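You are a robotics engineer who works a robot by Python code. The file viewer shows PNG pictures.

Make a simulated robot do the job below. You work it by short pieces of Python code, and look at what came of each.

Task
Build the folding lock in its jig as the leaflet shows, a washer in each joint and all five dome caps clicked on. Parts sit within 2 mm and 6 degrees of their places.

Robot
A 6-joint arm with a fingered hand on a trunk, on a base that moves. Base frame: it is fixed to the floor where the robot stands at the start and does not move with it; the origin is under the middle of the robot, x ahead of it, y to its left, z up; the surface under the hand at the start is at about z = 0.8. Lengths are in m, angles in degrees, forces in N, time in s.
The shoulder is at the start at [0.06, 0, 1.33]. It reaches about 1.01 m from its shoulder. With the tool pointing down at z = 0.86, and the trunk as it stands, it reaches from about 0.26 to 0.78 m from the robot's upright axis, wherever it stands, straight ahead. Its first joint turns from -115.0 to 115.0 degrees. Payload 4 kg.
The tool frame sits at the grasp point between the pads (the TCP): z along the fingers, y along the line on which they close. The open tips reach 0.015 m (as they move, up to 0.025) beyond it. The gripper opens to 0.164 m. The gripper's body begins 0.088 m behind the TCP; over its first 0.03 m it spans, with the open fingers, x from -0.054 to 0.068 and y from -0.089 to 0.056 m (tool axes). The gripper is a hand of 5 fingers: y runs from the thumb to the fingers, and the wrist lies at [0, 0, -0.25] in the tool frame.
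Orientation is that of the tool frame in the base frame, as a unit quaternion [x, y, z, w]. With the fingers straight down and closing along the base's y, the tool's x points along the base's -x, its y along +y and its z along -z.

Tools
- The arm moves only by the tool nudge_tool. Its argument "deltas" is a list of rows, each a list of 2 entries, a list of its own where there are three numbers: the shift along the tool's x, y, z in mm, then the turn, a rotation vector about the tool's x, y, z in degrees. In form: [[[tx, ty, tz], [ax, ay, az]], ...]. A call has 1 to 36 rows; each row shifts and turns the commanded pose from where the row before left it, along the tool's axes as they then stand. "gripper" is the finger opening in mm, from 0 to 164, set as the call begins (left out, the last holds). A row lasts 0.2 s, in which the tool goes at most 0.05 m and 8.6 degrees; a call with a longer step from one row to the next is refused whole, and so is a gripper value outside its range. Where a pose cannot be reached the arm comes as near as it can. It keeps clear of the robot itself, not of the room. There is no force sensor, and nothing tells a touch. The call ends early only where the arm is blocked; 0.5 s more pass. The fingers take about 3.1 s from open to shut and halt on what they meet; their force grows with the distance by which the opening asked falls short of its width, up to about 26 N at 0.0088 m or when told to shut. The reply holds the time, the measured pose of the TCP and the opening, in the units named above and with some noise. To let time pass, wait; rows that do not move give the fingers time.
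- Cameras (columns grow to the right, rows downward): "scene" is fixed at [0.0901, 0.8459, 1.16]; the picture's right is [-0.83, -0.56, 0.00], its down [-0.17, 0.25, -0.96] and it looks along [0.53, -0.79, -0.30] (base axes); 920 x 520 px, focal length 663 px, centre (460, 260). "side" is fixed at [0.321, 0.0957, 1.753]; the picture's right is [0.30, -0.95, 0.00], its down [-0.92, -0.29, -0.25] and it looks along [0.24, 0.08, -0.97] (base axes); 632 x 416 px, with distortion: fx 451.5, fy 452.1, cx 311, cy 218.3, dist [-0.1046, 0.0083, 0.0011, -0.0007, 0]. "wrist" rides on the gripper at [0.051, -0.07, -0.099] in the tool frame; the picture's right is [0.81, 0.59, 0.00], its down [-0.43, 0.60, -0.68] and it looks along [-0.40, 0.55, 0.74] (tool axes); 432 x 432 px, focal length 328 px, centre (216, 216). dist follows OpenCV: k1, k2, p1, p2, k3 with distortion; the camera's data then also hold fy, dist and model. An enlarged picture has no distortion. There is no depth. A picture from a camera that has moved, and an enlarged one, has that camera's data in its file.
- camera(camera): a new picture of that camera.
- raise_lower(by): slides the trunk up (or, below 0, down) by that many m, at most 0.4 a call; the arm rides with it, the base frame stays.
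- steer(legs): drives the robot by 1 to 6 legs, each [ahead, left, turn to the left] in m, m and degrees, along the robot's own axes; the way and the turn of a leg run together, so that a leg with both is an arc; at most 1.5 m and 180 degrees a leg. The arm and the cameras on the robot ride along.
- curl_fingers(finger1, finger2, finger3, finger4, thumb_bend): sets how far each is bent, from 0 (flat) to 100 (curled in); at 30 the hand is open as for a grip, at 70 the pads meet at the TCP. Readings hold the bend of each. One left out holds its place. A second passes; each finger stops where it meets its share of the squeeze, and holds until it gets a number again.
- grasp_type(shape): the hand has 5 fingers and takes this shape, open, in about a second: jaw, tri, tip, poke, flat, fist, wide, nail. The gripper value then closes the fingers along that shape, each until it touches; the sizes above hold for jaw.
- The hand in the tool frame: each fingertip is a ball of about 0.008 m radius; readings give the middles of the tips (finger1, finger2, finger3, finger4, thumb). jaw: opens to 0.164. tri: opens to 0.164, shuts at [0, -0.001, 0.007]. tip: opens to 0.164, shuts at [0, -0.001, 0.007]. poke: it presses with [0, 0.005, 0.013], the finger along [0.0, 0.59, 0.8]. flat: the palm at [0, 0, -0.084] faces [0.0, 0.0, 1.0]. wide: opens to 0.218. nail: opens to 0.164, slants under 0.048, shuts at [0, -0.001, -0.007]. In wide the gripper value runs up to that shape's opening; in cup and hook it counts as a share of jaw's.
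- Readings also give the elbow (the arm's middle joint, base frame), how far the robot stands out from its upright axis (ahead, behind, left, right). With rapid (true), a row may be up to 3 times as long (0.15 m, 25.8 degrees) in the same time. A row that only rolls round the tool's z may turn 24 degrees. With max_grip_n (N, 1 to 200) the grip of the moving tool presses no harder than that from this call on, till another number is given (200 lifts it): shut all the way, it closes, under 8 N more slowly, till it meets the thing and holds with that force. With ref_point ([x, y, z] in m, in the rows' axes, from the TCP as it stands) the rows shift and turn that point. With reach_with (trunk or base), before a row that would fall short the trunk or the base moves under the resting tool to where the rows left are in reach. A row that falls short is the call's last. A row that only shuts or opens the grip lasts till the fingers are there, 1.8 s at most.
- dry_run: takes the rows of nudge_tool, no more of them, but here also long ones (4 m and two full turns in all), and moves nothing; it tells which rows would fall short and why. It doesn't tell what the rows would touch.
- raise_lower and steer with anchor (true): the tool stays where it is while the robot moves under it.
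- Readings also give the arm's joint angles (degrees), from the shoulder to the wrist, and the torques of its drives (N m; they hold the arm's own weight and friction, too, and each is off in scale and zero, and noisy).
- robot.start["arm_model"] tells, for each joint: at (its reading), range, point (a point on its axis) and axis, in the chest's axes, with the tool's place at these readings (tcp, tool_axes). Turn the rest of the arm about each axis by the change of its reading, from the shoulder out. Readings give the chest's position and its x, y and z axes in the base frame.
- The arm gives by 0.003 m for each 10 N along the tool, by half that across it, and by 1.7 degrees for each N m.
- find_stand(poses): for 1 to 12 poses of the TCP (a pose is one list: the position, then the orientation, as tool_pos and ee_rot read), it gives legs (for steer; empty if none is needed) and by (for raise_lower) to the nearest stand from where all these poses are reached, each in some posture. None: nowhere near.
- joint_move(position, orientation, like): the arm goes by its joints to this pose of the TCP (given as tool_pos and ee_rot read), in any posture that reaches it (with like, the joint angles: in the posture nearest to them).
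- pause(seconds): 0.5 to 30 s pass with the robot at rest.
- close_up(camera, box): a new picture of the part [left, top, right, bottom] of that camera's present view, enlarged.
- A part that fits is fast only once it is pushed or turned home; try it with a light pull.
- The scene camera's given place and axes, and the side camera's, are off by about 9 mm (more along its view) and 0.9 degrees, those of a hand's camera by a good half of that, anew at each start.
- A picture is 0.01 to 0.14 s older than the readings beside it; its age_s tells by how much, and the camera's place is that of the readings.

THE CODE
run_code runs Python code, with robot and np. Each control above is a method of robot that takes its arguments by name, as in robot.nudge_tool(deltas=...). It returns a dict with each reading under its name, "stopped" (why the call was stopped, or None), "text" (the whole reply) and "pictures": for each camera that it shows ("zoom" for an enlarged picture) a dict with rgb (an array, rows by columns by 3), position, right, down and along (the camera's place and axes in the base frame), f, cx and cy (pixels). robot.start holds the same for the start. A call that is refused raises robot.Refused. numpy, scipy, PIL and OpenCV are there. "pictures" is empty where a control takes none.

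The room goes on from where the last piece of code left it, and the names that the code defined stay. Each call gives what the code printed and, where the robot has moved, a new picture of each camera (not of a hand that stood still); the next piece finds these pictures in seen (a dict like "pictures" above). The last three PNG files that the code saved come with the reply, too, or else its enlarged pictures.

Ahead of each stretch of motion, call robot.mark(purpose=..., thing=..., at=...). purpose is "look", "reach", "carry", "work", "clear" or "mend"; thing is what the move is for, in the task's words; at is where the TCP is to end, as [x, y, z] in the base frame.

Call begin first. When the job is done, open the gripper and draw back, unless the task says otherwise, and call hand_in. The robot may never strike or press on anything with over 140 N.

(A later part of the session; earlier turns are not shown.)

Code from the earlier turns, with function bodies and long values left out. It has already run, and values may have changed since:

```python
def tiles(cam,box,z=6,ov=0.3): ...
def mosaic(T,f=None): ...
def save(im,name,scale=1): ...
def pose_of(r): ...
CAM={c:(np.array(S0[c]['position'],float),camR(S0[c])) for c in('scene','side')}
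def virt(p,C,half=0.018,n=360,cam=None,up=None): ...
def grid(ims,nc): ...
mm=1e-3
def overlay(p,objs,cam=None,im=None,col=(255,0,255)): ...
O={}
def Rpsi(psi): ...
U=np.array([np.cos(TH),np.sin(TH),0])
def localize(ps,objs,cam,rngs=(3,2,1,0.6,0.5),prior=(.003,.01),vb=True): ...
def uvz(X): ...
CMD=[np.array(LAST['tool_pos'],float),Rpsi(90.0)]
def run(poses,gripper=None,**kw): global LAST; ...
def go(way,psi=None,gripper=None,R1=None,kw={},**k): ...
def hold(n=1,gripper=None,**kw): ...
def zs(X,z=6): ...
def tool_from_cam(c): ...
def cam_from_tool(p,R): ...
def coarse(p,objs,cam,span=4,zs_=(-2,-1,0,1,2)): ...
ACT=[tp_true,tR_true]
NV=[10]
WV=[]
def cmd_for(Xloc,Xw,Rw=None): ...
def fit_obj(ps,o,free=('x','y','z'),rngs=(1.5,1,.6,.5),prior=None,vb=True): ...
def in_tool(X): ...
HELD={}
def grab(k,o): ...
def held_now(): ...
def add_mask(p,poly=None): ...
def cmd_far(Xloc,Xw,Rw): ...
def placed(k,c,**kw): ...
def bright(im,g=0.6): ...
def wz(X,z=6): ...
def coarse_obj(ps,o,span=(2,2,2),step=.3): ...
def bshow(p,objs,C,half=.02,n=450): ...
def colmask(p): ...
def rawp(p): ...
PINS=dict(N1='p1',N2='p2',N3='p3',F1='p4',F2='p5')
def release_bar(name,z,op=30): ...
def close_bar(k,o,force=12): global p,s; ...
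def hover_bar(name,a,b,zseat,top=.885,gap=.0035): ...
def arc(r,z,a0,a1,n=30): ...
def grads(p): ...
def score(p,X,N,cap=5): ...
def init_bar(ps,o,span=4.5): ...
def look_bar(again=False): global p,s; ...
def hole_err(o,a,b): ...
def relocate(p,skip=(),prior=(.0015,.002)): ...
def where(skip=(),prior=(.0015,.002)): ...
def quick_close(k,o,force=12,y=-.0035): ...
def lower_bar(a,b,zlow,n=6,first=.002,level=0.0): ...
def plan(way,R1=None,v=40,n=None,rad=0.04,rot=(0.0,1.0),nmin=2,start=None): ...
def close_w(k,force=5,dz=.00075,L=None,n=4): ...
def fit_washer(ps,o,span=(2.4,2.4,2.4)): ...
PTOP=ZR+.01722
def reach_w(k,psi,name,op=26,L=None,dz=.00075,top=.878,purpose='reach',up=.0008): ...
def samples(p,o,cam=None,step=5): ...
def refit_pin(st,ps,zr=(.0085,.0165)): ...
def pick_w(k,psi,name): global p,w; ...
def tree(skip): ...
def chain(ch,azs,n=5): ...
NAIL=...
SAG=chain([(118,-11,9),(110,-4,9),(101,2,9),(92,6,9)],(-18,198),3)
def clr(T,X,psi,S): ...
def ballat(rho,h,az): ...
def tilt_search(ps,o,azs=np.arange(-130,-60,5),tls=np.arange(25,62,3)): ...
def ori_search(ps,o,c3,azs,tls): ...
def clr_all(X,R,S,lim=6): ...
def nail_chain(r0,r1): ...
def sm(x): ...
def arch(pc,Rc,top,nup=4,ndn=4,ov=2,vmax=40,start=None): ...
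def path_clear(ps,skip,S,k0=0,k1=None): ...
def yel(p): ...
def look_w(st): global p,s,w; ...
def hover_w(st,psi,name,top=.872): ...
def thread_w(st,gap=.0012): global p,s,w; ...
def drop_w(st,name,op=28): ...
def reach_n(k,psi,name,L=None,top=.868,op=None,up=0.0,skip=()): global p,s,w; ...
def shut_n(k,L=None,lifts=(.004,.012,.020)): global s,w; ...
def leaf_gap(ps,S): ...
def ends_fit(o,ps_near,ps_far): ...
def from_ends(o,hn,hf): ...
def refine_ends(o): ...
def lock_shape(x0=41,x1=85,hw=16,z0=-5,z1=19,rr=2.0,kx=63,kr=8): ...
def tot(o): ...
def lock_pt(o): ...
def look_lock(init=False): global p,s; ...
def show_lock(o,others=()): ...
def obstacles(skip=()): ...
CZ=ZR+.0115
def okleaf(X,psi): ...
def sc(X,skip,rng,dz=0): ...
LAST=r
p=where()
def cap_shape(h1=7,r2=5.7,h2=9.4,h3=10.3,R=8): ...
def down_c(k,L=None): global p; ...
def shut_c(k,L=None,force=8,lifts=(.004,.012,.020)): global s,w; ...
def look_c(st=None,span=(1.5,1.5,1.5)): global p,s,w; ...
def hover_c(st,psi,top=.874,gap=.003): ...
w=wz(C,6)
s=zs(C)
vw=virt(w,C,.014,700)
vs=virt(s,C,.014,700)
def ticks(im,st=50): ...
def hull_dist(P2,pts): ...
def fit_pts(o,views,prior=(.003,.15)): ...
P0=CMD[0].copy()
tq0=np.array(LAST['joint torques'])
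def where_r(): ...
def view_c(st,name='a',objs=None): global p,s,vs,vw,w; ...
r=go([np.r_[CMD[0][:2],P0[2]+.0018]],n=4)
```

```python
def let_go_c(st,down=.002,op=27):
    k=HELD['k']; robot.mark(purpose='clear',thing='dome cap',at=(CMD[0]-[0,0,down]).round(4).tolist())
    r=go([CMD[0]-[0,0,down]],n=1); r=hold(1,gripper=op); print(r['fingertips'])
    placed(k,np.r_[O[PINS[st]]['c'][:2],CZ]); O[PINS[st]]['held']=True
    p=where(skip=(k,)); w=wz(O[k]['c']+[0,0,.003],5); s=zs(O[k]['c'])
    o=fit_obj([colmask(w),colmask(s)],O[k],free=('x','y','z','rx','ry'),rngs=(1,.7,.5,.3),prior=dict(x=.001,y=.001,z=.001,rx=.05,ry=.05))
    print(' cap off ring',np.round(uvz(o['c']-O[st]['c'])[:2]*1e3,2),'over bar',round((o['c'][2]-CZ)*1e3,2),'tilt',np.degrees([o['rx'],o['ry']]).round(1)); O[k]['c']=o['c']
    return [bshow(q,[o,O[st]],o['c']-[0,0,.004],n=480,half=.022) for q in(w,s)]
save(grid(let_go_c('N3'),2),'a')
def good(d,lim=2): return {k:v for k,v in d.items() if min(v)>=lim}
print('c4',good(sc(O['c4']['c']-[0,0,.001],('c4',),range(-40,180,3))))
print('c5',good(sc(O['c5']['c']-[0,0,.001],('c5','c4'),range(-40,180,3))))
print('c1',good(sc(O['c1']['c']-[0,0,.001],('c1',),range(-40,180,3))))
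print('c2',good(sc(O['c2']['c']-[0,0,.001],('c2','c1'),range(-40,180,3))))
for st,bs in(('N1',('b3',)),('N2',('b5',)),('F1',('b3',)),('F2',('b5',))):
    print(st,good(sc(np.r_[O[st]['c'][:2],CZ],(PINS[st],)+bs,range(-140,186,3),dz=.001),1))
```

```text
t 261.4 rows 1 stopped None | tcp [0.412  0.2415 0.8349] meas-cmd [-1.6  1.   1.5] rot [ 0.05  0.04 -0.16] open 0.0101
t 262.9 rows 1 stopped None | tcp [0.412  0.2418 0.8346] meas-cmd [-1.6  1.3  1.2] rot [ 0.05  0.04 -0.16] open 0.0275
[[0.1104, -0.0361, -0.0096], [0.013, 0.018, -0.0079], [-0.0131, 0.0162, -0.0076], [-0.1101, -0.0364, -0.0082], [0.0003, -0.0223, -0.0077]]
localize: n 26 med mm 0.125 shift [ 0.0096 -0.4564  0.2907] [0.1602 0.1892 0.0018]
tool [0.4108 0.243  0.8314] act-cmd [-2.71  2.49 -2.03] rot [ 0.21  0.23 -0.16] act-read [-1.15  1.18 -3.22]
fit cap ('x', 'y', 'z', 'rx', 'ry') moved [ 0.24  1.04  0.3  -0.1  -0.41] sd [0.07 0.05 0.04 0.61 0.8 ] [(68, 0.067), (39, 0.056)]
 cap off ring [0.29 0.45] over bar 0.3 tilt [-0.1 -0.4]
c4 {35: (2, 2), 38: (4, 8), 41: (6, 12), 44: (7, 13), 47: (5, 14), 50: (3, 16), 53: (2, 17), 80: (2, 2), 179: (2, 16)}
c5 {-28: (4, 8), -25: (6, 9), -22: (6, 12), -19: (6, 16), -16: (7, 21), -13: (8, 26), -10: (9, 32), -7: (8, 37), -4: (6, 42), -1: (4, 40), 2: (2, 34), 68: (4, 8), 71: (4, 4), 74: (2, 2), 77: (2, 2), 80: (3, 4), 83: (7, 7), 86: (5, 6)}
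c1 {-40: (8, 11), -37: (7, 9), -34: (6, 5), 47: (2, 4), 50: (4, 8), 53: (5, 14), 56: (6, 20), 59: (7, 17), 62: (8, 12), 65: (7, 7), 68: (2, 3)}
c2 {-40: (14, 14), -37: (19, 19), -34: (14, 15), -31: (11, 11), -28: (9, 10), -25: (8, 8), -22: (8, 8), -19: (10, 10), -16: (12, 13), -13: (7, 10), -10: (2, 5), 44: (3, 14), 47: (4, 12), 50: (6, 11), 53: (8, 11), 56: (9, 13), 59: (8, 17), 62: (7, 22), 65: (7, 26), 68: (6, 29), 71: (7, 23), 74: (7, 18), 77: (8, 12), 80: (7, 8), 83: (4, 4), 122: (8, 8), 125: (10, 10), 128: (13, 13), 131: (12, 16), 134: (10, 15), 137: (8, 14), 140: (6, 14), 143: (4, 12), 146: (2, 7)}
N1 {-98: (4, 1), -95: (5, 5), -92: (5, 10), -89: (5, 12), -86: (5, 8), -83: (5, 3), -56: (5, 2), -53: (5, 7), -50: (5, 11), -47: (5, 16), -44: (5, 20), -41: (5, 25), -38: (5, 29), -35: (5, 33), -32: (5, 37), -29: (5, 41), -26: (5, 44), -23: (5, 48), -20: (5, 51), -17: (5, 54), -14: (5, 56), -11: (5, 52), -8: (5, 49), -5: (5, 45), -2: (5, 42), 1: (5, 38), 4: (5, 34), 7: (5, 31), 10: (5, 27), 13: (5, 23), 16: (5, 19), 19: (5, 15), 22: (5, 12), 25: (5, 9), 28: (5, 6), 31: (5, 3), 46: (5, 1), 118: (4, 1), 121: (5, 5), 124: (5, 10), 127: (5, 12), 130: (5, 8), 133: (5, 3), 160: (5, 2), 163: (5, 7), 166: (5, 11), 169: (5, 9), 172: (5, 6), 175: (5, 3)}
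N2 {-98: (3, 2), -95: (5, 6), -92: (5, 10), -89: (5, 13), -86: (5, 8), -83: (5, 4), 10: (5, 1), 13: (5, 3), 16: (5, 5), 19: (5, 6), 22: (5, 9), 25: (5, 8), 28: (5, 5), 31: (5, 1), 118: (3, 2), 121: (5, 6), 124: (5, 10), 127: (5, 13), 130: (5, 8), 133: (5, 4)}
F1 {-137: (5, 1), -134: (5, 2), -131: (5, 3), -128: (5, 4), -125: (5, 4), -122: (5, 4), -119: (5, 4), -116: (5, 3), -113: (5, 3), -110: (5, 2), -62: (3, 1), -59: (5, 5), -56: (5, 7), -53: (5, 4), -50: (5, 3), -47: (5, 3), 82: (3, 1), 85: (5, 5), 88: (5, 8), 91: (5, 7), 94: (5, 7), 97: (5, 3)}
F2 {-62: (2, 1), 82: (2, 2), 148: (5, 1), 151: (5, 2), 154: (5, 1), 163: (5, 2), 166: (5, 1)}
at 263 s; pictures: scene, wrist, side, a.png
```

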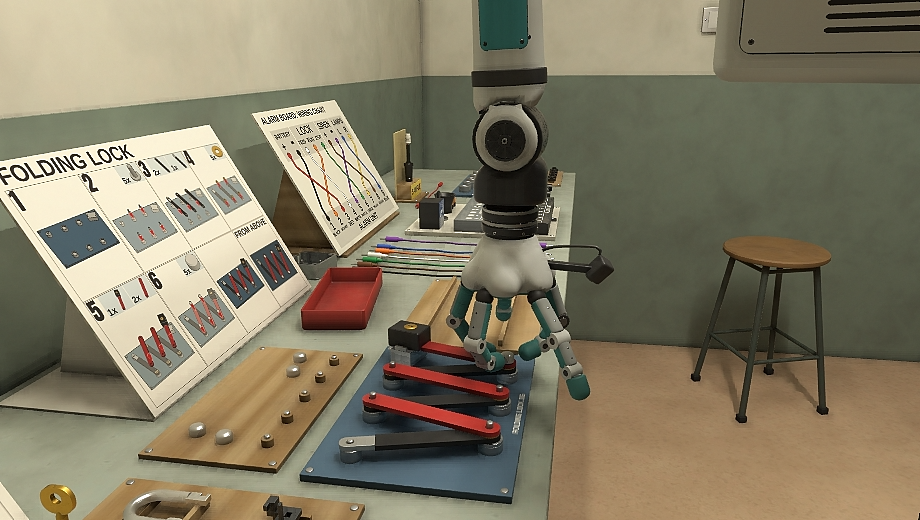

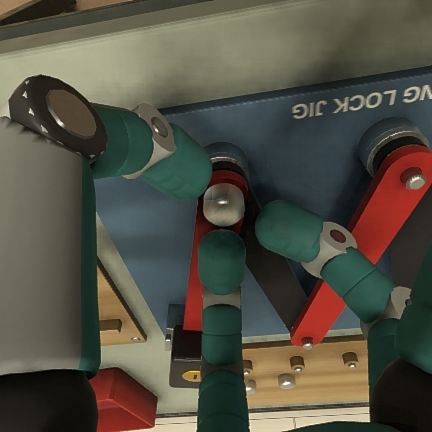

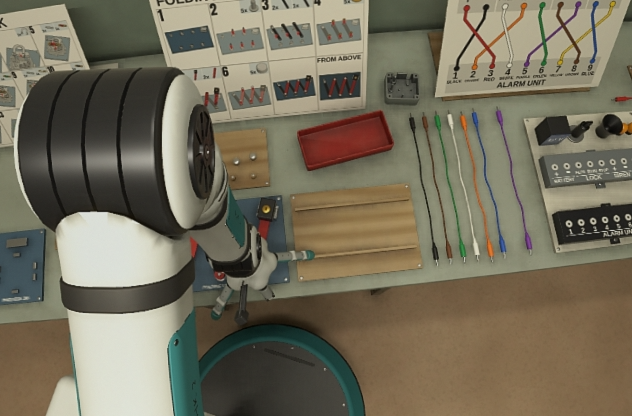

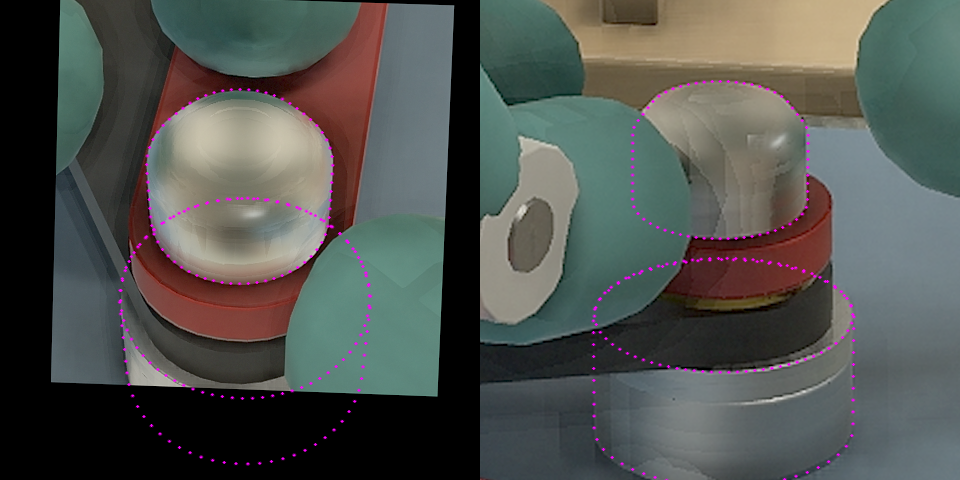

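```python
C_L=np.array([0.0003,-.0006,-.0011])
def reach_c(k,psi,top=.874,op=27,up=.0013):
    global p,w,s
    pc,Rc=cmd_far(C_L,O[k]['c']+[0,0,up],Rpsi(psi))
    robot.mark(purpose='reach',thing='dome cap',at=pc.round(4).tolist())
    a=CMD[0].copy(); a[2]=top; b=pc.copy(); b[2]=top; m=pc+[0,0,.012]
    ps=plan([a,b,m],Rc,v=40,rad=.022,rot=(.1,.95)); ps=ps[:-1]+[(m-[0,0,.002],Rc),(pc+[0,0,.003],Rc),(pc,Rc)]
    sk=(k,)+tuple(q for q in O if O[q]['t']=='cap' and np.linalg.norm(O[q]['c']-ACT[0])<.01)
    c1_,c2_=path_clear(ps,sk,NAIL,1),leaf_gap(ps,NAIL); print('path',c1_,c2_); assert c1_[0]>2 and c2_>2
    r=run(ps,op if op!=LAST_OP[0] else None); LAST_OP[0]=op; print(r['fingertips'],r['joint torques']); p=where(); w=wz(O[k]['c']+[0,0,.004],5); s=zs(O[k]['c'])
    o=fit_obj([colmask(w),colmask(s)],O[k],free=('x','y'),rngs=(.8,.5,.4),prior=dict(x=.0005,y=.0005)); O[k]['c']=o['c']
    print('in tool',in_tool(O[k]['c'])*1e3)
    return [bshow(q,[O[k]],O[k]['c']+[0,0,.004],n=432) for q in(w,s)]
LAST_OP=[27]
ims=[]
for st in('F2','N2'):
    X=O[PINS[st]]['c']+[0,0,.017]; w=wz(X,6); s=zs(X); refit_pin(st,[colmask(w),colmask(s)],zr=(.0148,.0182)); ims+=[bshow(q,[O[PINS[st]]],X,half=.012,n=432) for q in(w,s)]
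save(grid(ims,4),'b')
save(grid(reach_c('c4',43,top=.872),2),'a')
```

```text
fit sides ('x', 'y') moved [-0.01  0.03] sd [0.03 0.02] [(40, 0.017), (40, 0.032)]
 pin F2 moved [0.29 0.63 0.  ] off ring [ 0.2   0.54 -2.75]
fit sides ('x', 'y') moved [-0.07 -0.04] sd [0.02 0.03] [(40, 0.019), (40, 0.025)]
 pin N2 moved [0.08 0.26 0.  ] off ring [ 0.22  0.01 -2.78]
path (np.float64(7.0), 'post3') 41.0
t 266.4 rows 15 stopped None | tcp [0.6339 0.359  0.8087] meas-cmd [-0.3 -2.5  1.7] rot [-0.12 -0.07 -0.4 ] open 0.0277
[[0.1128, -0.0375, -0.0105], [0.013, 0.018, -0.0079], [-0.0131, 0.0162, -0.0076], [-0.1129, -0.0368, -0.0105], [0.0003, -0.0223, -0.0077]] [-0.07, -25.74, 0.51, -5.09, 0.09, -0.06, 0.04]
localize: n 9 med mm 0.054 shift [-0.1496 -0.4348  0.8391] [0.0531 0.0051 0.0847]
tool [0.6319 0.362  0.8059] act-cmd [-2.36  0.43 -1.04] rot [-0.07 -0.07 -0.32] act-read [-2.02  2.96 -2.75]
fit cap ('x', 'y') moved [-0.09 -0.14] sd [0.03 0.03] [(70, 0.043), (51, 0.033)]
in tool [ 1.7043 -0.264   1.0297]
at 266 s; pictures: scene, wrist, side, b.png, a.png
```

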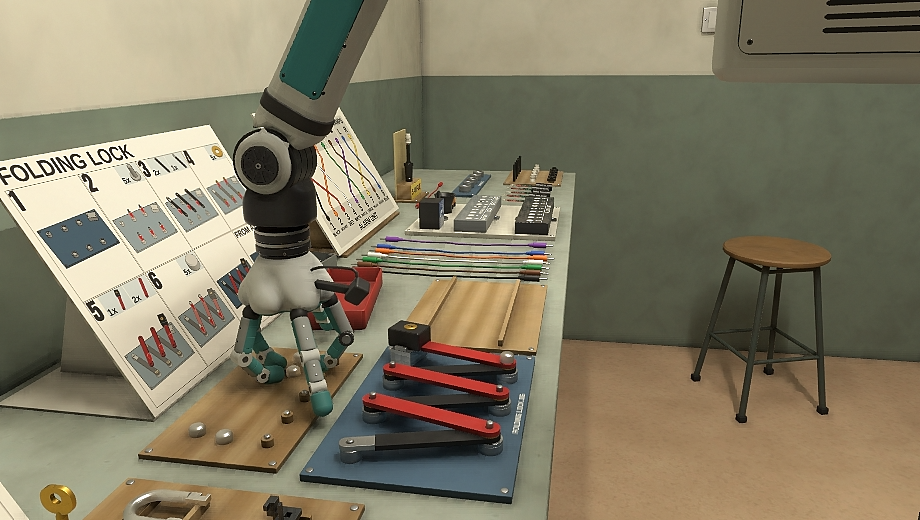

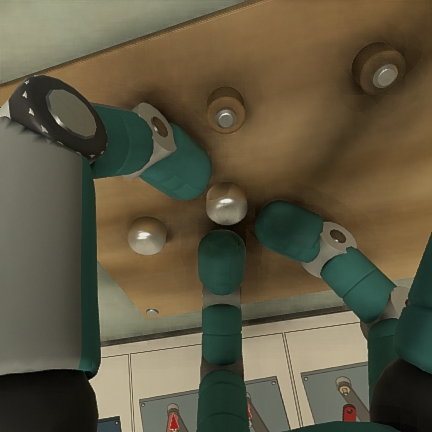

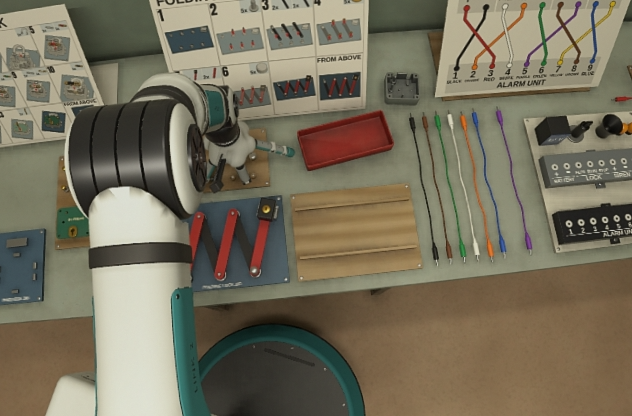

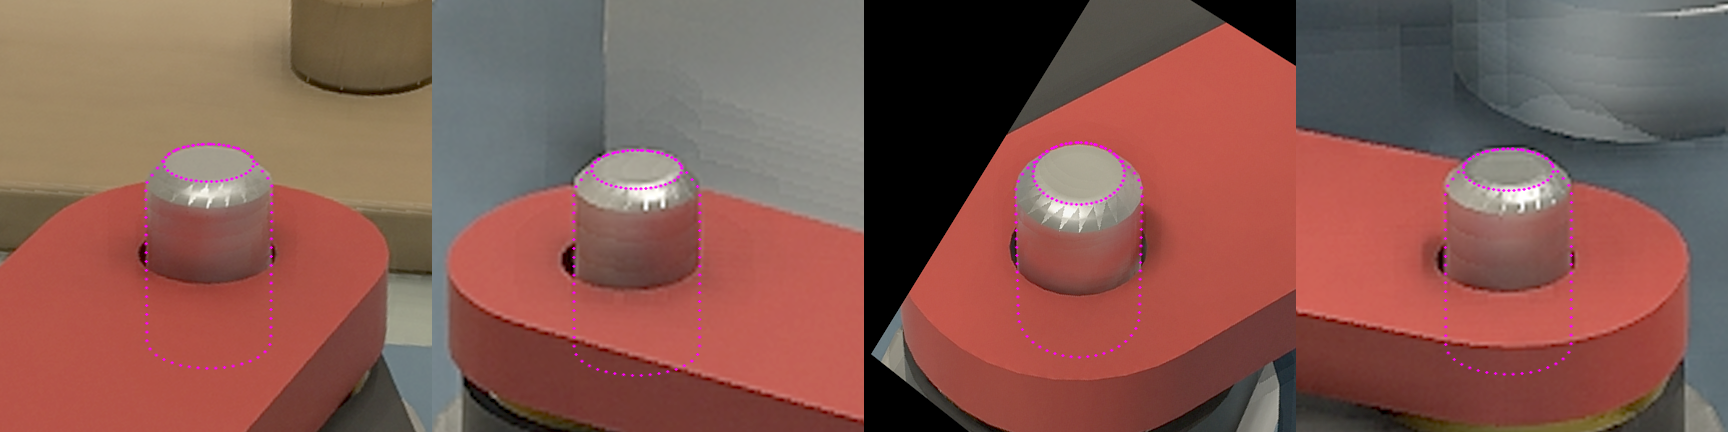

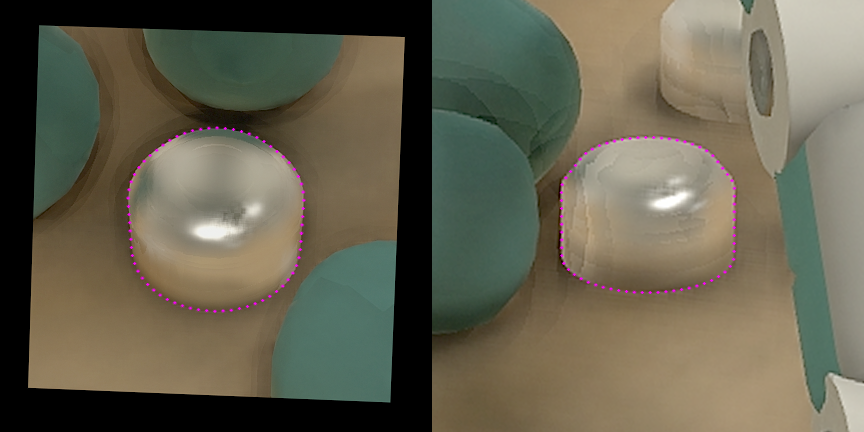

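```python
def look_c(st=None,span=(.9,.9,.9),use_s=True,pz=.001):
    global p,s,w,vw,vs
    p=where(); o=held_now(); s=zs(o['c']+[0,0,.003]); w=wz(o['c']+[0,0,.003],6); ps_=[colmask(w)]+([colmask(s)] if use_s else [])
    o=coarse_obj(ps_,o,span=span,step=.3); o=fit_obj(ps_,o,free=('x','y','z','rx','ry'),rngs=(.7,.5,.4,.3),prior=dict(x=.001,y=.001,z=pz,rx=.05,ry=.05))
    grab(HELD['k'],o); ob=[o]; msg=''
    if st: pin=O[PINS[st]]; ob.append(pin); msg=f"to pin xy {np.round((o['c']-pin['c'])[:2]*1e3,2)} over pin top {(o['c'][2]-PTOP)*1e3:.2f} over bar {(o['c'][2]-CZ)*1e3:.2f}"
    print(' cap in tool',np.round(HELD['L']*1e3,2),'tilt',np.round(np.degrees([o['rx'],o['ry']]),1),msg)
    C=ACT[0]+ACT[1]@np.array([.0005,0,-.003]); vw=virt(w,C,.014,700); vs=virt(s,C,.014,700)
    return [ticks(overlay(v,ob,cam=v['camv'],im=bright(v,.55))) for v in(vw,vs)]
def pick_c(k,force=6,lifts=(.004,.012,.020),use_s=True):
    pc,Rc=cmd_for(C_L-[0,0,.0005],O[k]['c']); r=go([pc],n=1)
    r=hold(3,gripper=0,max_grip_n=force); LAST_OP[0]=0; print(r['fingertips'],r['joint torques'])
    c0=CMD[0].copy(); r=run([(c0+[0,0,z],CMD[1].copy()) for z in lifts]); print(r['fingertips'])
    O[k]['held']=True; HELD.clear(); HELD.update(k=k,L=np.array([.0006,-.0003,.0001]),R=ACT[1].T)
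    return look_c(use_s=use_s,pz=.001 if use_s else .0003)
save(grid(pick_c('c4'),2),'a')
```

```text
t 267.0 rows 1 stopped None | tcp [0.6336 0.3611 0.8067] meas-cmd [ 0.1 -1.7  2.4] rot [-0.12 -0.07 -0.4 ] open 0.0279
t 268.1 rows 3 stopped None | tcp [0.6336 0.3614 0.8064] meas-cmd [ 0.1 -1.4  2.1] rot [-0.12 -0.07 -0.4 ] open 0.0142
[[0.1113, -0.0363, -0.0097], [0.0093, 0.0118, -0.0078], [-0.0088, 0.0105, -0.0077], [-0.112, -0.0363, -0.0093], [-0.0002, -0.014, -0.0077]] [-0.65, -24.7, 1.36, -5.65, 0.07, 0.15, 0.08]
t 269.2 rows 3 stopped None | tcp [0.6334 0.3607 0.8251] meas-cmd [-0.1 -2.1  0.8] rot [-0.12 -0.07 -0.4 ] open 0.014
[[0.0936, -0.03, 0.0025], [0.0076, 0.0104, -0.0082], [-0.0088, 0.0105, -0.0077], [-0.0916, -0.0298, 0.0039], [-0.0002, -0.014, -0.0077]]
localize: n 7 med mm 0.035 shift [-0.0069 -0.151   0.0129] [ 0.0853 -0.0661  0.0995]
tool [0.6315 0.3639 0.8234] act-cmd [-2.07  1.09 -0.99] rot [-0.03 -0.14 -0.3 ] act-read [-1.92  3.18 -1.74]
fit cap ('x', 'y', 'z', 'rx', 'ry') moved [0.33 0.12 0.11 1.17 3.32] sd [0.07 0.06 0.06 1.01 0.75] [(29, 0.085), (14, 0.111)]
 cap in tool [-0.19 -0.59  0.59] tilt [1.2 3.2]
at 269 s; pictures: scene, wrist, side, a.png
```

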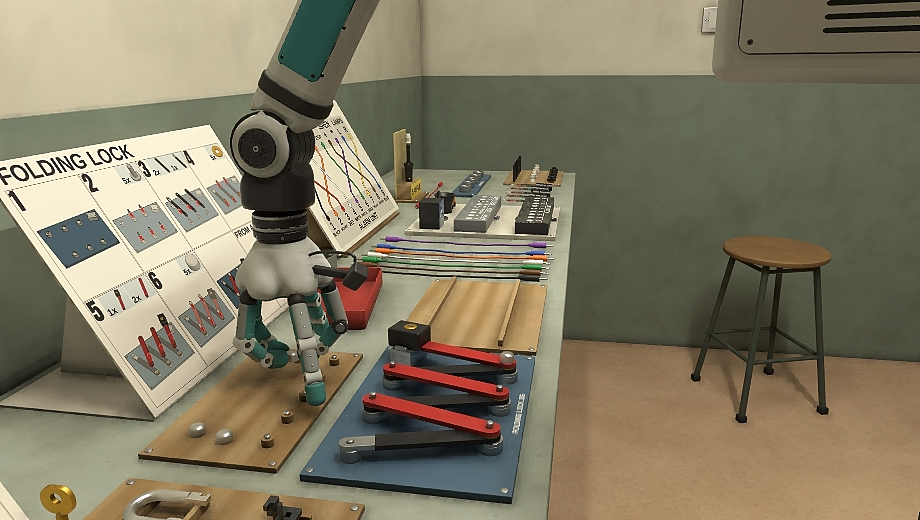

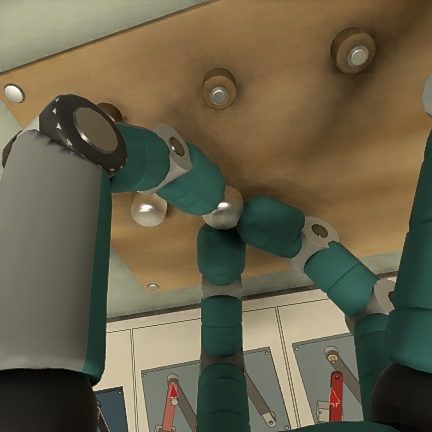

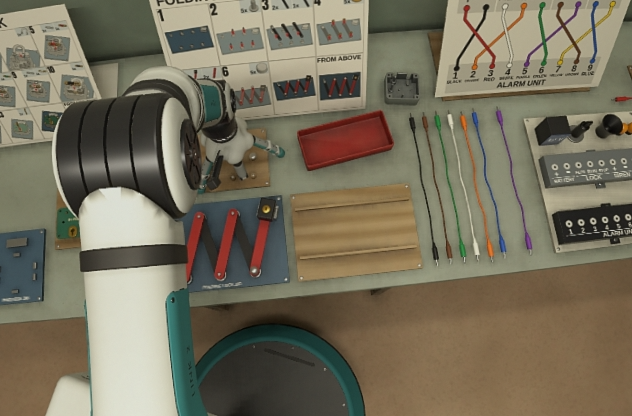

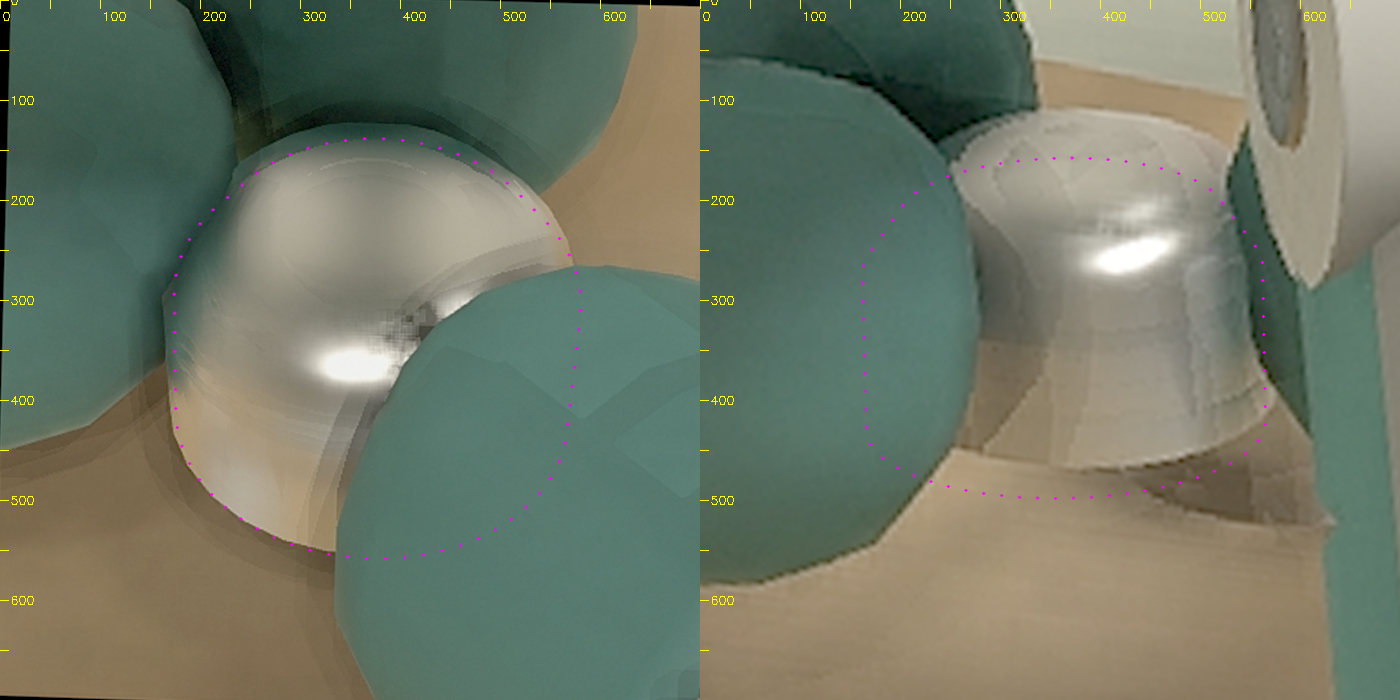

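```python
o=fit_pts(dict(O['c4'],c=O['c4']['c']+[0,0,.0015],rx=0,ry=0),[(vw,[(245,160),(280,142),(320,128),(370,122),(420,127),(470,145),(510,168),(545,200),(565,235),(573,262),(164,300),(166,380),(172,430),(185,470),(215,503),(255,530),(300,546),(335,552)]),(vs,[(262,145),(300,118),(340,110),(380,108),(430,112),(480,125),(520,150),(575,400),(560,422),(520,443),(460,460),(380,467),(300,460),(255,448)])])
print(in_tool(o['c'])*1e3,np.degrees([o['rx'],o['ry']]))
o2=fit_obj([rawp(w),rawp(s)],o,free=('x','y','z','rx','ry'),rngs=(.3,.2),prior=dict(x=.0005,y=.0005,z=.0005,rx=.03,ry=.03)); print(in_tool(o2['c'])*1e3,np.degrees([o2['rx'],o2['ry']]))
grab('c4',o2)
save(grid([overlay(v,[o2],cam=v['camv'],im=bright(v)) for v in(vw,vs)],2),'a')
NAILC=nail_chain(15.5,15.5); NAIL20=nail_chain(18.5,15.5)
X=np.r_[O['p5']['c'][:2],CZ-.0008]; T=tree(('p5','b5'))
for ps_ in range(80,94,2): print(ps_,clr(T,X,ps_,NAILC),clr(T,X,ps_,NAIL20),clr(tree(('p5',)),X-[0,0,.001],ps_,SAG))
print(SAG*1e3)
```

```text
rms mm 0.134 sd [0.09 0.06 0.06 0.67 0.64]
[ 0.5872 -1.5389 -1.709 ] [-1.0037  0.1721]
fit cap ('x', 'y', 'z', 'rx', 'ry') moved [ 0.12  0.   -0.03  0.27 -0.76] sd [0.07 0.05 0.05 0.61 0.59] [(40, 0.022), (32, 0.049)]
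[ 0.5092 -1.4512 -1.6795] [-0.7298 -0.5853]
80 (np.float64(1.0), 'p2') (np.float64(1.0), 'p2') (np.float64(-6.4), 'b5')
82 (np.float64(2.2), 'p2') (np.float64(2.2), 'p2') (np.float64(-7.2), 'b5')
84 (np.float64(3.3), 'body') (np.float64(2.1), 'body') (np.float64(-7.3), 'b5')
86 (np.float64(2.3), 'body') (np.float64(0.9), 'body') (np.float64(-5.8), 'b5')
88 (np.float64(1.5), 'body') (np.float64(-0.2), 'body') (np.float64(-2.3), 'b5')
90 (np.float64(0.8), 'body') (np.float64(-0.9), 'body') (np.float64(1.2), 'b5')
92 (np.float64(0.5), 'body') (np.float64(-1.4), 'body') (np.float64(4.2), 'b5')
[[ 112.2247  -36.464   -11.        9.    ]
 [ 108.4204  -35.2279   -7.5       9.    ]
 [ 104.6162  -33.9919   -4.        9.    ]
 [ 104.6162  -33.9919   -4.        9.    ]
 [ 100.3365  -32.6013   -1.        9.    ]
 [  96.0567  -31.2107    2.        9.    ]
 [  96.0567  -31.2107    2.        9.    ]
 [  91.777   -29.8201    4.        9.    ]
 [  87.4972  -28.4296    6.        9.    ]
 [-112.2247  -36.464   -11.        9.    ]
 [-108.4204  -35.2279   -7.5       9.    ]
 [-104.6162  -33.9919   -4.        9.    ]
 [-104.6162  -33.9919   -4.        9.    ]
 [-100.3365  -32.6013   -1.        9.    ]
 [ -96.0567  -31.2107    2.        9.    ]
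 [ -96.0567  -31.2107    2.        9.    ]
 [ -91.777   -29.8201    4.        9.    ]
 [ -87.4972  -28.4296    6.        9.    ]]
at 269 s; pictures: a.png
```

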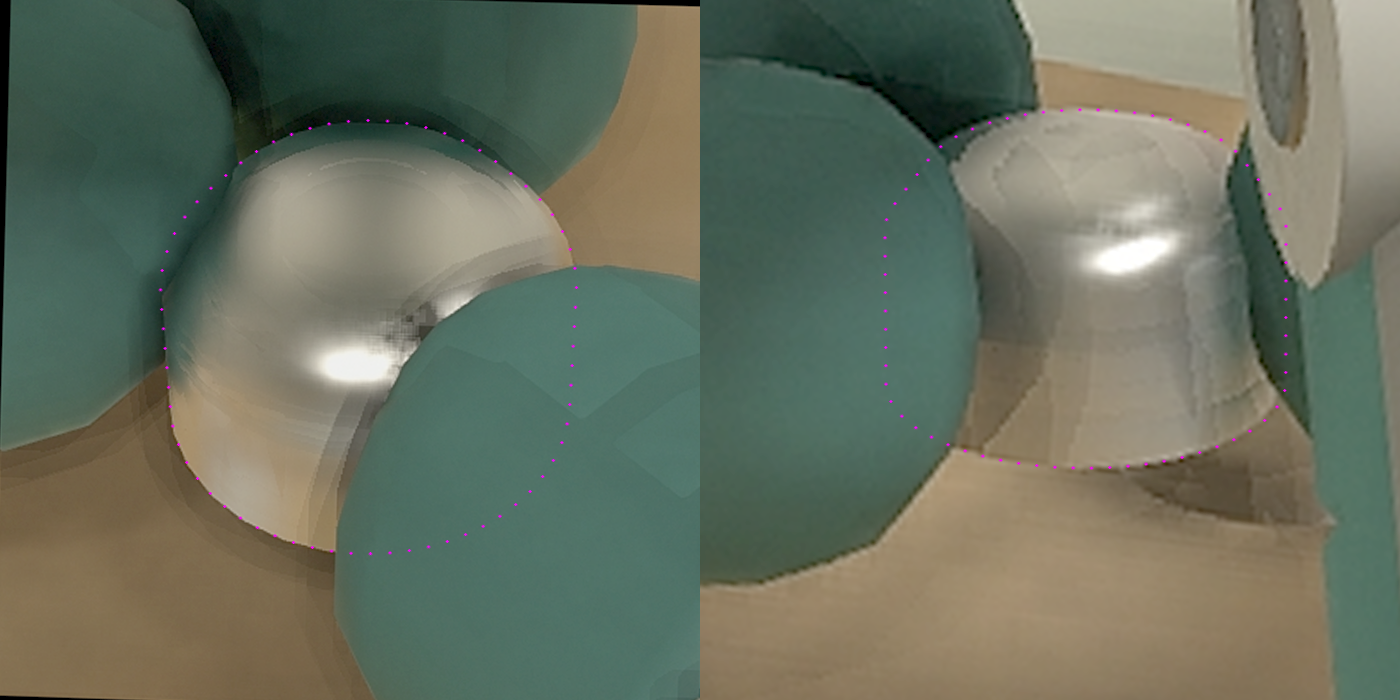

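```python
def sc2(st,bar,rng,z=-.0015):
    X=np.r_[O[PINS[st]]['c'][:2],CZ+z]; T1=tree((PINS[st],bar,st)+tuple(k for k in O if k[0] in'wb' and np.linalg.norm((O[k]['c']-O[st]['c'])[:2])<.07 and k!='b6')); T2=tree((PINS[st],))
    out={}
    for ps_ in rng:
        Xc=X-Rpsi(ps_)@np.array([.0005,-.0003,0]); a,b=clr(T1,Xc,ps_,NAIL20),clr(T2,Xc,ps_,SAG[[3,4,5,7,8,12,13,14,16,17]])
        if min(a[0],b[0])>-1.5: out[ps_]=(float(a[0]),a[1],float(b[0]),b[1])
    return out
for st,bar in(('F2','b5'),('F1','b3'),('N2','b5'),('N1','b3')):
    print(st); print(sc2(st,bar,range(-140,188,2) if st[0]=='F' else range(0,60,2)))
```

```text
F2
{-140: (8.2, 'body', 0.7, 'b2'), -138: (6.6, 'body', 0.9, 'F1'), -136: (5.0, 'body', 1.3, 'F1'), -134: (3.5, 'body', 1.1, 'b3'), -132: (2.1, 'body', 0.4, 'b3'), -130: (0.8, 'body', -0.3, 'b3'), -128: (-0.3, 'body', -0.9, 'b3'), -126: (-1.2, 'body', -1.4, 'b3'), -4: (7.4, 'body', -1.4, 'b6'), -2: (8.4, 'body', -1.3, 'b2'), 2: (10.7, 'body', -1.3, 'b2'), 4: (12.1, 'body', -0.3, 'b2'), 6: (12.0, 'b1', 0.1, 'F1'), 8: (11.3, 'b1', 0.4, 'F1'), 10: (10.8, 'b1', 0.7, 'b3'), 12: (10.4, 'b1', 0.0, 'b3'), 14: (10.0, 'b1', -0.6, 'b3'), 16: (9.8, 'b1', -1.1, 'b3'), 142: (9.2, 'body', -1.2, 'b6'), 144: (10.3, 'body', -0.8, 'b6'), 146: (11.6, 'body', -0.2, 'b6'), 148: (13.0, 'body', 0.4, 'b6'), 150: (14.4, 'body', 1.1, 'b6'), 152: (16.0, 'body', 1.6, 'post0'), 154: (17.3, 'b3', -0.2, 'post0'), 156: (17.7, 'b3', -1.1, 'post0'), 158: (16.7, 'body', -1.2, 'post0'), 160: (15.0, 'body', -0.3, 'post0'), 162: (13.6, 'body', 1.4, 'post0'), 164: (12.6, 'body', 1.5, 'body'), 166: (12.2, 'body', 0.6, 'body'), 168: (12.2, 'body', 0.7, 'body'), 170: (12.2, 'body', -1.1, 'cradle')}
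F1
{-140: (17.3, 'b5', -0.1, 'b1'), -138: (17.0, 'b5', 0.8, 'b1'), -136: (16.6, 'b5', 1.6, 'b1'), -134: (16.4, 'b5', 2.2, 'b1'), -132: (16.1, 'b5', 2.8, 'b1'), -130: (15.9, 'b5', 3.3, 'b1'), -128: (15.1, 'post3', 3.6, 'b1'), -126: (14.6, 'post3', 3.8, 'b1'), -124: (14.6, 'post3', 3.9, 'b1'), -122: (15.0, 'post3', 3.9, 'b1'), -120: (15.4, 'b5', 3.8, 'b1'), -118: (15.4, 'b5', 3.5, 'b1'), -116: (15.4, 'b5', 3.2, 'b1'), -114: (15.5, 'b5', 2.7, 'b1'), -112: (15.5, 'b5', 2.2, 'b1'), -110: (15.7, 'b5', 1.5, 'b1'), -108: (15.8, 'b5', 0.6, 'post0'), -106: (16.0, 'b5', -1.2, 'post0'), -56: (11.4, 'b1', -0.6, 'b3'), -54: (14.0, 'b1', 2.7, 'b3'), -52: (15.1, 'b5', 3.7, 'post1'), -50: (15.1, 'b5', 3.0, 'post1'), -48: (15.0, 'b5', 3.1, 'post1'), -46: (12.0, 'b5', 0.4, 'b2'), -4: (6.6, 'b4', -0.8, 'b5'), 88: (11.2, 'b1', -1.3, 'b3'), 90: (13.9, 'b1', 2.0, 'b3'), 92: (14.7, 'post3', 5.0, 'b3'), 94: (15.2, 'post3', 6.8, 'post3'), 96: (15.5, 'b5', 3.7, 'b2'), 98: (12.8, 'b5', 0.6, 'b2'), 184: (-0.1, 'body', -0.6, 'b4'), 186: (1.0, 'body', 0.0, 'F2')}
N2
{2: (21.9, 'b4', -0.9, 'b1'), 4: (22.2, 'b4', -0.4, 'N1'), 6: (22.5, 'b3', -0.4, 'N1'), 8: (22.1, 'b3', -0.1, 'N1'), 10: (22.1, 'b3', 0.6, 'N1'), 12: (22.4, 'b3', 1.6, 'N1'), 14: (23.0, 'b3', 2.9, 'N1'), 16: (24.0, 'b3', 3.9, 'b1'), 18: (25.0, 'b3', 5.1, 'b1'), 20: (24.2, 'b3', 6.7, 'b1'), 22: (23.4, 'b3', 8.6, 'b1'), 24: (22.6, 'b3', 8.9, 'b6'), 26: (21.9, 'b3', 7.1, 'b4'), 28: (21.2, 'b3', 4.4, 'b4'), 30: (20.7, 'b3', 1.8, 'b4'), 32: (20.1, 'b3', -0.4, 'b4'), 38: (18.6, 'b3', -1.1, 'b4'), 40: (18.2, 'b3', -0.2, 'b4'), 42: (17.8, 'b3', 0.4, 'N3'), 44: (17.5, 'b3', 0.9, 'N3'), 46: (17.2, 'b3', 0.7, 'b6'), 48: (17.0, 'b3', -0.0, 'b6'), 50: (16.7, 'b3', -0.7, 'b6'), 52: (16.6, 'b3', -1.2, 'b6')}
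N1
{0: (20.9, 'b2', 39.0, 'N2'), 2: (21.2, 'b2', 36.5, 'N2'), 4: (21.4, 'b2', 34.0, 'N2'), 6: (21.8, 'b2', 31.5, 'N2'), 8: (22.1, 'b2', 29.0, 'N2'), 10: (22.5, 'b2', 26.4, 'b5'), 12: (23.0, 'b2', 23.7, 'b5'), 14: (23.5, 'b2', 21.1, 'b5'), 16: (24.0, 'b2', 18.6, 'b5'), 18: (24.5, 'b2', 16.1, 'b5'), 20: (25.1, 'b2', 13.7, 'b5'), 22: (25.8, 'b2', 11.6, 'b5'), 24: (24.6, 'b6', 9.6, 'b5'), 26: (20.9, 'b6', 7.9, 'b5'), 28: (17.4, 'b6', 6.0, 'b2'), 30: (14.2, 'b6', 3.6, 'b2'), 32: (11.5, 'b6', 1.5, 'b2'), 34: (9.3, 'b6', 0.0, 'b2'), 36: (8.0, 'b6', -0.6, 'b2'), 38: (7.8, 'b6', -0.1, 'b2'), 40: (8.1, 'c3', 0.2, 'N2'), 42: (8.3, 'c3', 0.3, 'N2'), 44: (9.2, 'c3', 0.8, 'N2'), 46: (10.9, 'c3', 1.3, 'b5'), 48: (10.5, 'b4', 0.5, 'b5'), 50: (10.3, 'b4', -0.2, 'b5'), 52: (10.0, 'b4', -0.8, 'b5'), 54: (9.8, 'b4', -1.2, 'b5')}
at 269 s; pictures: none, as the robot has not moved
```

```python
DROOP=chain([(93.5,5,8.7),(88,-15,9),(76,-40,10)],(-18,198),5); SWING=chain([(93.5,5,8.7),(101,2,8.7),(110,-4,8.7),(118,-11,8.7)],(-18,198),4)
def detail(st,rng,z=-.0015):
    X=np.r_[O[PINS[st]]['c'][:2],CZ+z]; T1=tree((PINS[st],st)+tuple(k for k in O if k[0] in'wb' and np.linalg.norm((O[k]['c']-O[st]['c'])[:2])<.07 and k!='b6')); T2=tree((PINS[st],))
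    for ps_ in rng:
        Xc=X-Rpsi(ps_)@np.array([.0005,-.0003,0]); f=lambda T,S,dz=0:'%5.1f %-6s'%clr(T,Xc+[0,0,dz],ps_,S)
        print(ps_,'shut',f(T1,NAILC),'open',f(T1,NAIL20,.001),'droop',f(T2,DROOP,-.001),'swing',f(T2,SWING,.001))
detail('F2',list(range(2,24,2))+list(range(86,100,2))+list(range(146,170,4)))
print(); detail('F1',range(88,100,2))
```

```text
2 shut  12.3 body   open  11.3 body   droop  -4.0 b6     swing   0.0 b6    
4 shut  12.8 b1     open  12.6 body   droop  -3.0 b6     swing   1.0 b6    
6 shut  12.0 b1     open  12.8 b1     droop  -2.0 b6     swing   1.9 b6    
8 shut  11.3 b1     open  12.1 b1     droop  -2.4 b3     swing   1.5 b3    
10 shut  10.8 b1     open  11.6 b1     droop  -3.4 b3     swing   0.6 b3    
12 shut  10.4 b1     open  11.2 b1     droop  -4.4 b3     swing  -0.4 b3    
14 shut  10.0 b1     open  10.9 b1     droop  -5.3 b3     swing  -1.3 b3    
16 shut   9.8 b1     open  10.6 b1     droop  -5.9 b3     swing  -2.1 b3    
18 shut   9.6 b1     open  10.5 b1     droop  -6.1 b3     swing  -2.8 b3    
20 shut   9.5 b1     open  10.4 b1     droop  -5.7 b3     swing  -3.4 b3    
22 shut   9.5 b1     open  10.4 b1     droop  -8.2 body   swing  -4.1 b3    
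86 shut   1.8 body   open   0.9 body   droop  -6.3 b5     swing  -5.7 b5    
88 shut   1.0 body   open  -0.1 body   droop  -4.2 b5     swing  -2.4 b5    
90 shut   0.5 body   open  -0.7 body   droop  -1.3 b5     swing   0.8 b5    
92 shut   0.2 body   open  -1.0 body   droop   1.7 b5     swing   3.6 b5    
94 shut   0.3 body   open  -1.0 body   droop   4.7 b5     swing   6.4 b5    
96 shut   0.1 body   open  -1.1 body   droop   3.3 post4  swing   5.0 post4 
98 shut   0.1 body   open  -1.1 body   droop   1.5 post4  swing   2.9 post4 
146 shut  13.2 body   open  12.1 body   droop  -4.9 b6     swing  -0.8 b6    
150 shut  15.8 body   open  14.9 body   droop  -3.0 b6     swing   1.0 b6    
154 shut  18.7 body   open  18.1 b3     droop  -1.3 b6     swing   1.3 post0 
158 shut  16.7 body   open  16.8 body   droop  -1.4 post0  swing   0.5 post0 
162 shut  13.6 body   open  13.7 body   droop  -2.0 body   swing   2.7 post0 
166 shut  12.2 body   open  12.4 body   droop  -7.2 body   swing   0.4 body  

88 shut  11.2 b1     open  12.0 p1     droop  -3.1 b3     swing  -1.2 b3    
90 shut  13.9 b1     open  14.5 b1     droop  -0.1 b3     swing   1.9 b3    
92 shut  14.7 post3  open  15.7 post3  droop   2.9 b3     swing   4.7 b3    
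94 shut  15.2 post3  open  16.2 post3  droop   5.8 b3     swing   7.5 b2    
96 shut  16.3 post3  open  16.3 b5     droop   4.4 b2     swing   4.4 b2    
98 shut  12.8 b5     open  13.2 b5     droop   1.3 b2     swing   1.3 b2
at 269 s; pictures: none, as the robot has not moved
```

```python
def look_c(st=None,span=(.9,.9,.9),use_s=True,pz=.001):
    global p,s,w,vw,vs
    p=where(); o=held_now(); s=zs(o['c']+[0,0,.003]); w=wz(o['c']+[0,0,.003],6); ps_=[rawp(w)]+([rawp(s)] if use_s else [])
    o=coarse_obj(ps_,o,span=span,step=.3); o=fit_obj(ps_,o,free=('x','y','z','rx','ry'),rngs=(.5,.4,.3,.2),prior=dict(x=.001,y=.001,z=pz,rx=.04,ry=.04))
    grab(HELD['k'],o); ob=[o]; msg=''
    if st: pin=O[PINS[st]]; ob.append(pin); msg=f"to pin xy {np.round((o['c']-pin['c'])[:2]*1e3,2)} over pin top {(o['c'][2]-PTOP)*1e3:.2f} over bar {(o['c'][2]-CZ)*1e3:.2f}"
    print(' cap in tool',np.round(HELD['L']*1e3,2),'tilt',np.round(np.degrees([o['rx'],o['ry']]),1),msg)
    C=ACT[0]+ACT[1]@np.array([.0005,0,-.003]); vw=virt(w,C,.014,700); vs=virt(s,C,.014,700)
    return [ticks(overlay(v,ob,cam=v['camv'],im=bright(v,.55))) for v in(vw,vs)]
def hover_c(st,psi,top=.874,gap=.003,use_s=True):
    pin=O[PINS[st]]['c']; pc,Rc=cmd_far(HELD['L'],np.r_[pin[:2],PTOP+gap],Rpsi(psi))
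    robot.mark(purpose='carry',thing='dome cap',at=(pc-[0,0,gap+.0057]).round(4).tolist())
    a=CMD[0].copy(); a[2]=top; b=pc.copy(); b[2]=top
    ps=plan([a,b,pc],Rc,rad=.02,rot=(.1,.8),v=38); sk=(HELD['k'],PINS[st]); c1_,c2_,c3_=path_clear(ps,sk,DROOP,1),path_clear(ps,sk,NAILC,1),leaf_gap(ps,NAIL); print('path',len(ps),c1_,c2_,c3_)
    assert c1_[0]>2 and c2_[0]>2 and c3_>2
    r=run(ps); print(r['fingertips']); return look_c(st,use_s=use_s,span=(.9,.9,.9 if use_s else 0),pz=.001 if use_s else .0003)
save(grid(hover_c('F2',93,top=.876,use_s=False),2),'a')
```

```text
path 14 (np.float64(4.0), 'b5') (np.float64(7.1), 'b5') 50.8
t 272.3 rows 14 stopped None | tcp [0.5149 0.3241 0.8406] meas-cmd [ 0.2 -0.2  1.7] rot [-0.14  0.   -0.43] open 0.014
[[0.0893, -0.0291, 0.0048], [0.0076, 0.0104, -0.0082], [-0.0088, 0.0105, -0.0077], [-0.0893, -0.0291, 0.0051], [-0.0002, -0.014, -0.0077]]
localize: n 19 med mm 0.083 shift [-0.051  -0.1569  0.0457] [ 0.0627  0.1486 -0.1194]
tool [0.5114 0.3257 0.8374] act-cmd [-3.24  1.36 -1.44] rot [-0.08  0.15 -0.55] act-read [-3.48  1.58 -3.19]
fit cap ('x', 'y', 'z', 'rx', 'ry') moved [-0.1   0.18 -0.02  0.1   0.49] sd [0.13 0.23 0.22 1.56 1.03] [(45, 0.028)]
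 cap in tool [ 0.61 -1.57 -1.66] tilt [-0.2 -0.3] to pin xy [-0.26 -0.66] over pin top 3.01 over bar 8.73
at 272 s; pictures: scene, wrist, side, a.png
```

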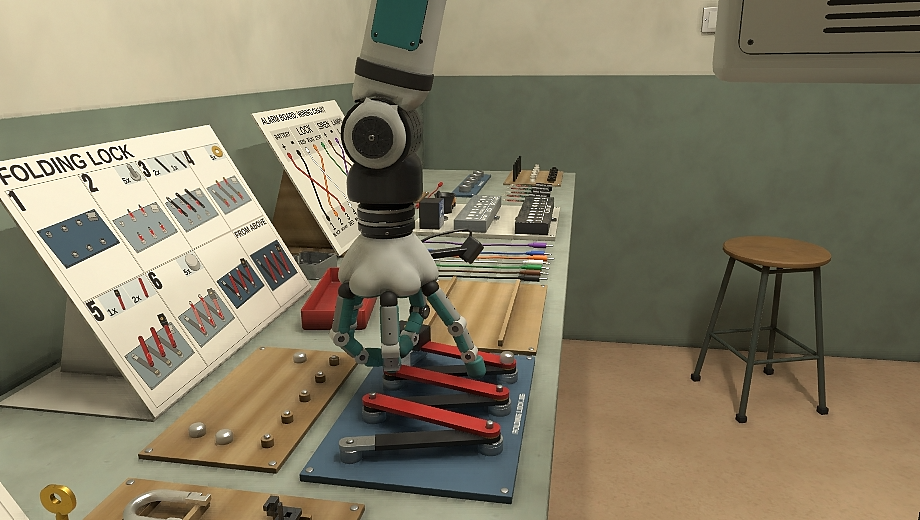

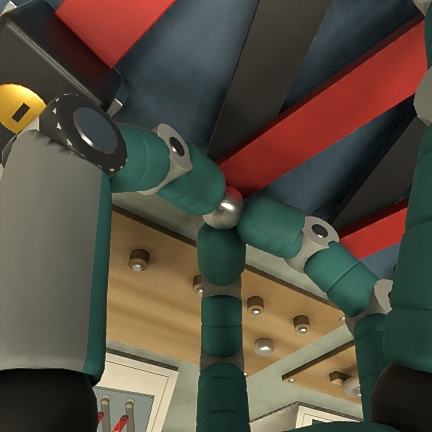

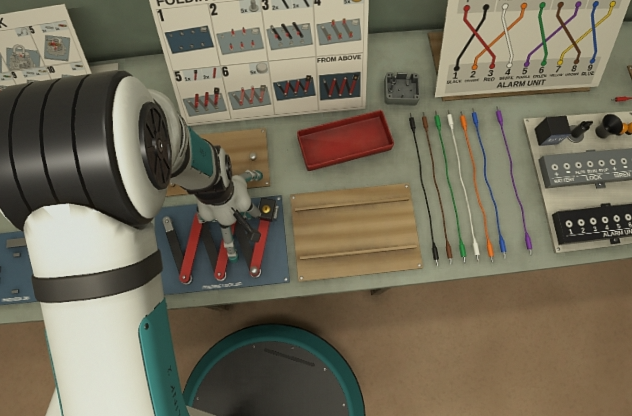

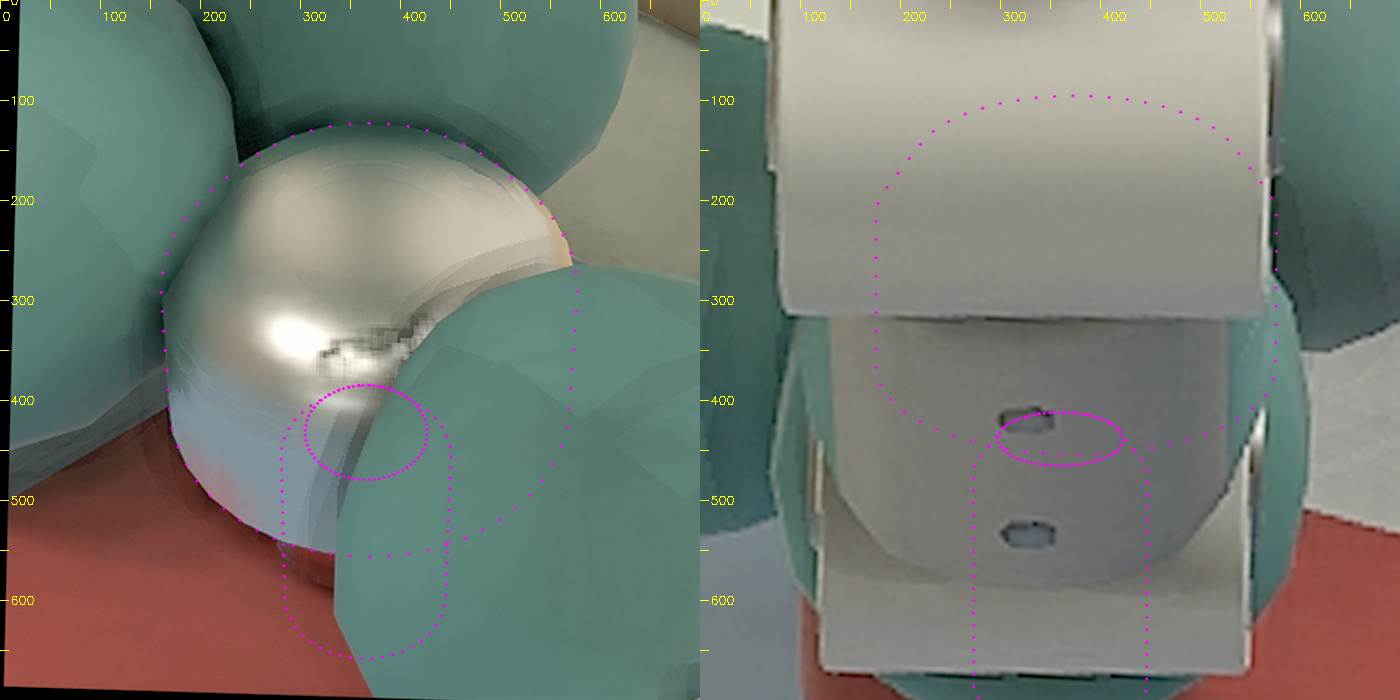

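```python
def seat_c(st,over=.0003):
    global tq0,P0
    pin=O[PINS[st]]['c']; R_=CMD[1].copy()
    p1,_=cmd_for(HELD['L'],np.r_[pin[:2],PTOP+.0015]); p3,_=cmd_for(HELD['L'],np.r_[pin[:2],CZ-over]); p1[2]=min(p1[2],CMD[0][2]-.0003)
    p1[:2]=CMD[0][:2]+(p1-CMD[0])[:2]*.85; p3[:2]=p1[:2]
    tq0=np.array(LAST['joint torques'])
    r=run([(p1+(p3-p1)*f,R_) for f in(0,.22,.5,.8,1)]); print(r['fingertips'],np.array(r['joint torques'])-tq0); P0=CMD[0].copy()
BARS=dict(N1=('b1','b3'),N2=('b2','b5'),N3=('b4','b6'),F1=('b2','b3'),F2=('b4','b5'))
def view_c(st,name='a'):
    global p,s,w,vw,vs
    p=where_r()
    pin=O[PINS[st]]['c']; C=np.r_[pin[:2],CZ+.003]; w=wz(C,4); s=zs(C); vw=virt(w,C,.018,600); vs=virt(s,C-[0,0,.008],.022,600)
    seat=dict(t='cap',c=np.r_[pin[:2],CZ]); print(' seat in tool',np.round(in_tool(seat['c'])*1e3,2))
    ims=[overlay(vw,[seat,O[BARS[st][1]]],cam=vw['camv'],im=bright(vw,.5)),overlay(vs,[seat,O[st]],cam=vs['camv'],im=bright(vs,.5)),bright(virt(s,C+[0,0,.01],.06,600))]
    save(grid(ims,3),name); return vs
seat_c('F2'); v0=view_c('F2')
```

```text
t 273.6 rows 5 stopped None | tcp [0.5144 0.3243 0.8304] meas-cmd [-0.5 -0.6  0.6] rot [-0.14  0.   -0.43] open 0.0141
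[[0.0893, -0.0291, 0.0048], [0.0076, 0.0104, -0.0082], [-0.0085, 0.0101, -0.0104], [-0.0893, -0.0291, 0.0051], [-0.0006, -0.0137, -0.0086]] [-0.8   1.39 -0.09 -0.22  0.09  0.06 -0.01]
localize: n 18 med mm 0.082 shift [-0.2295 -0.24    0.0119] [ 0.0731  0.1204 -0.0995]
tool [0.5114 0.3265 0.8288] act-cmd [-3.49  1.63 -1.06] act-read [-3.02  2.21 -1.64]
 seat in tool [ 0.32 -1.76 -1.59]
at 274 s; pictures: scene, wrist, side, a.png
```

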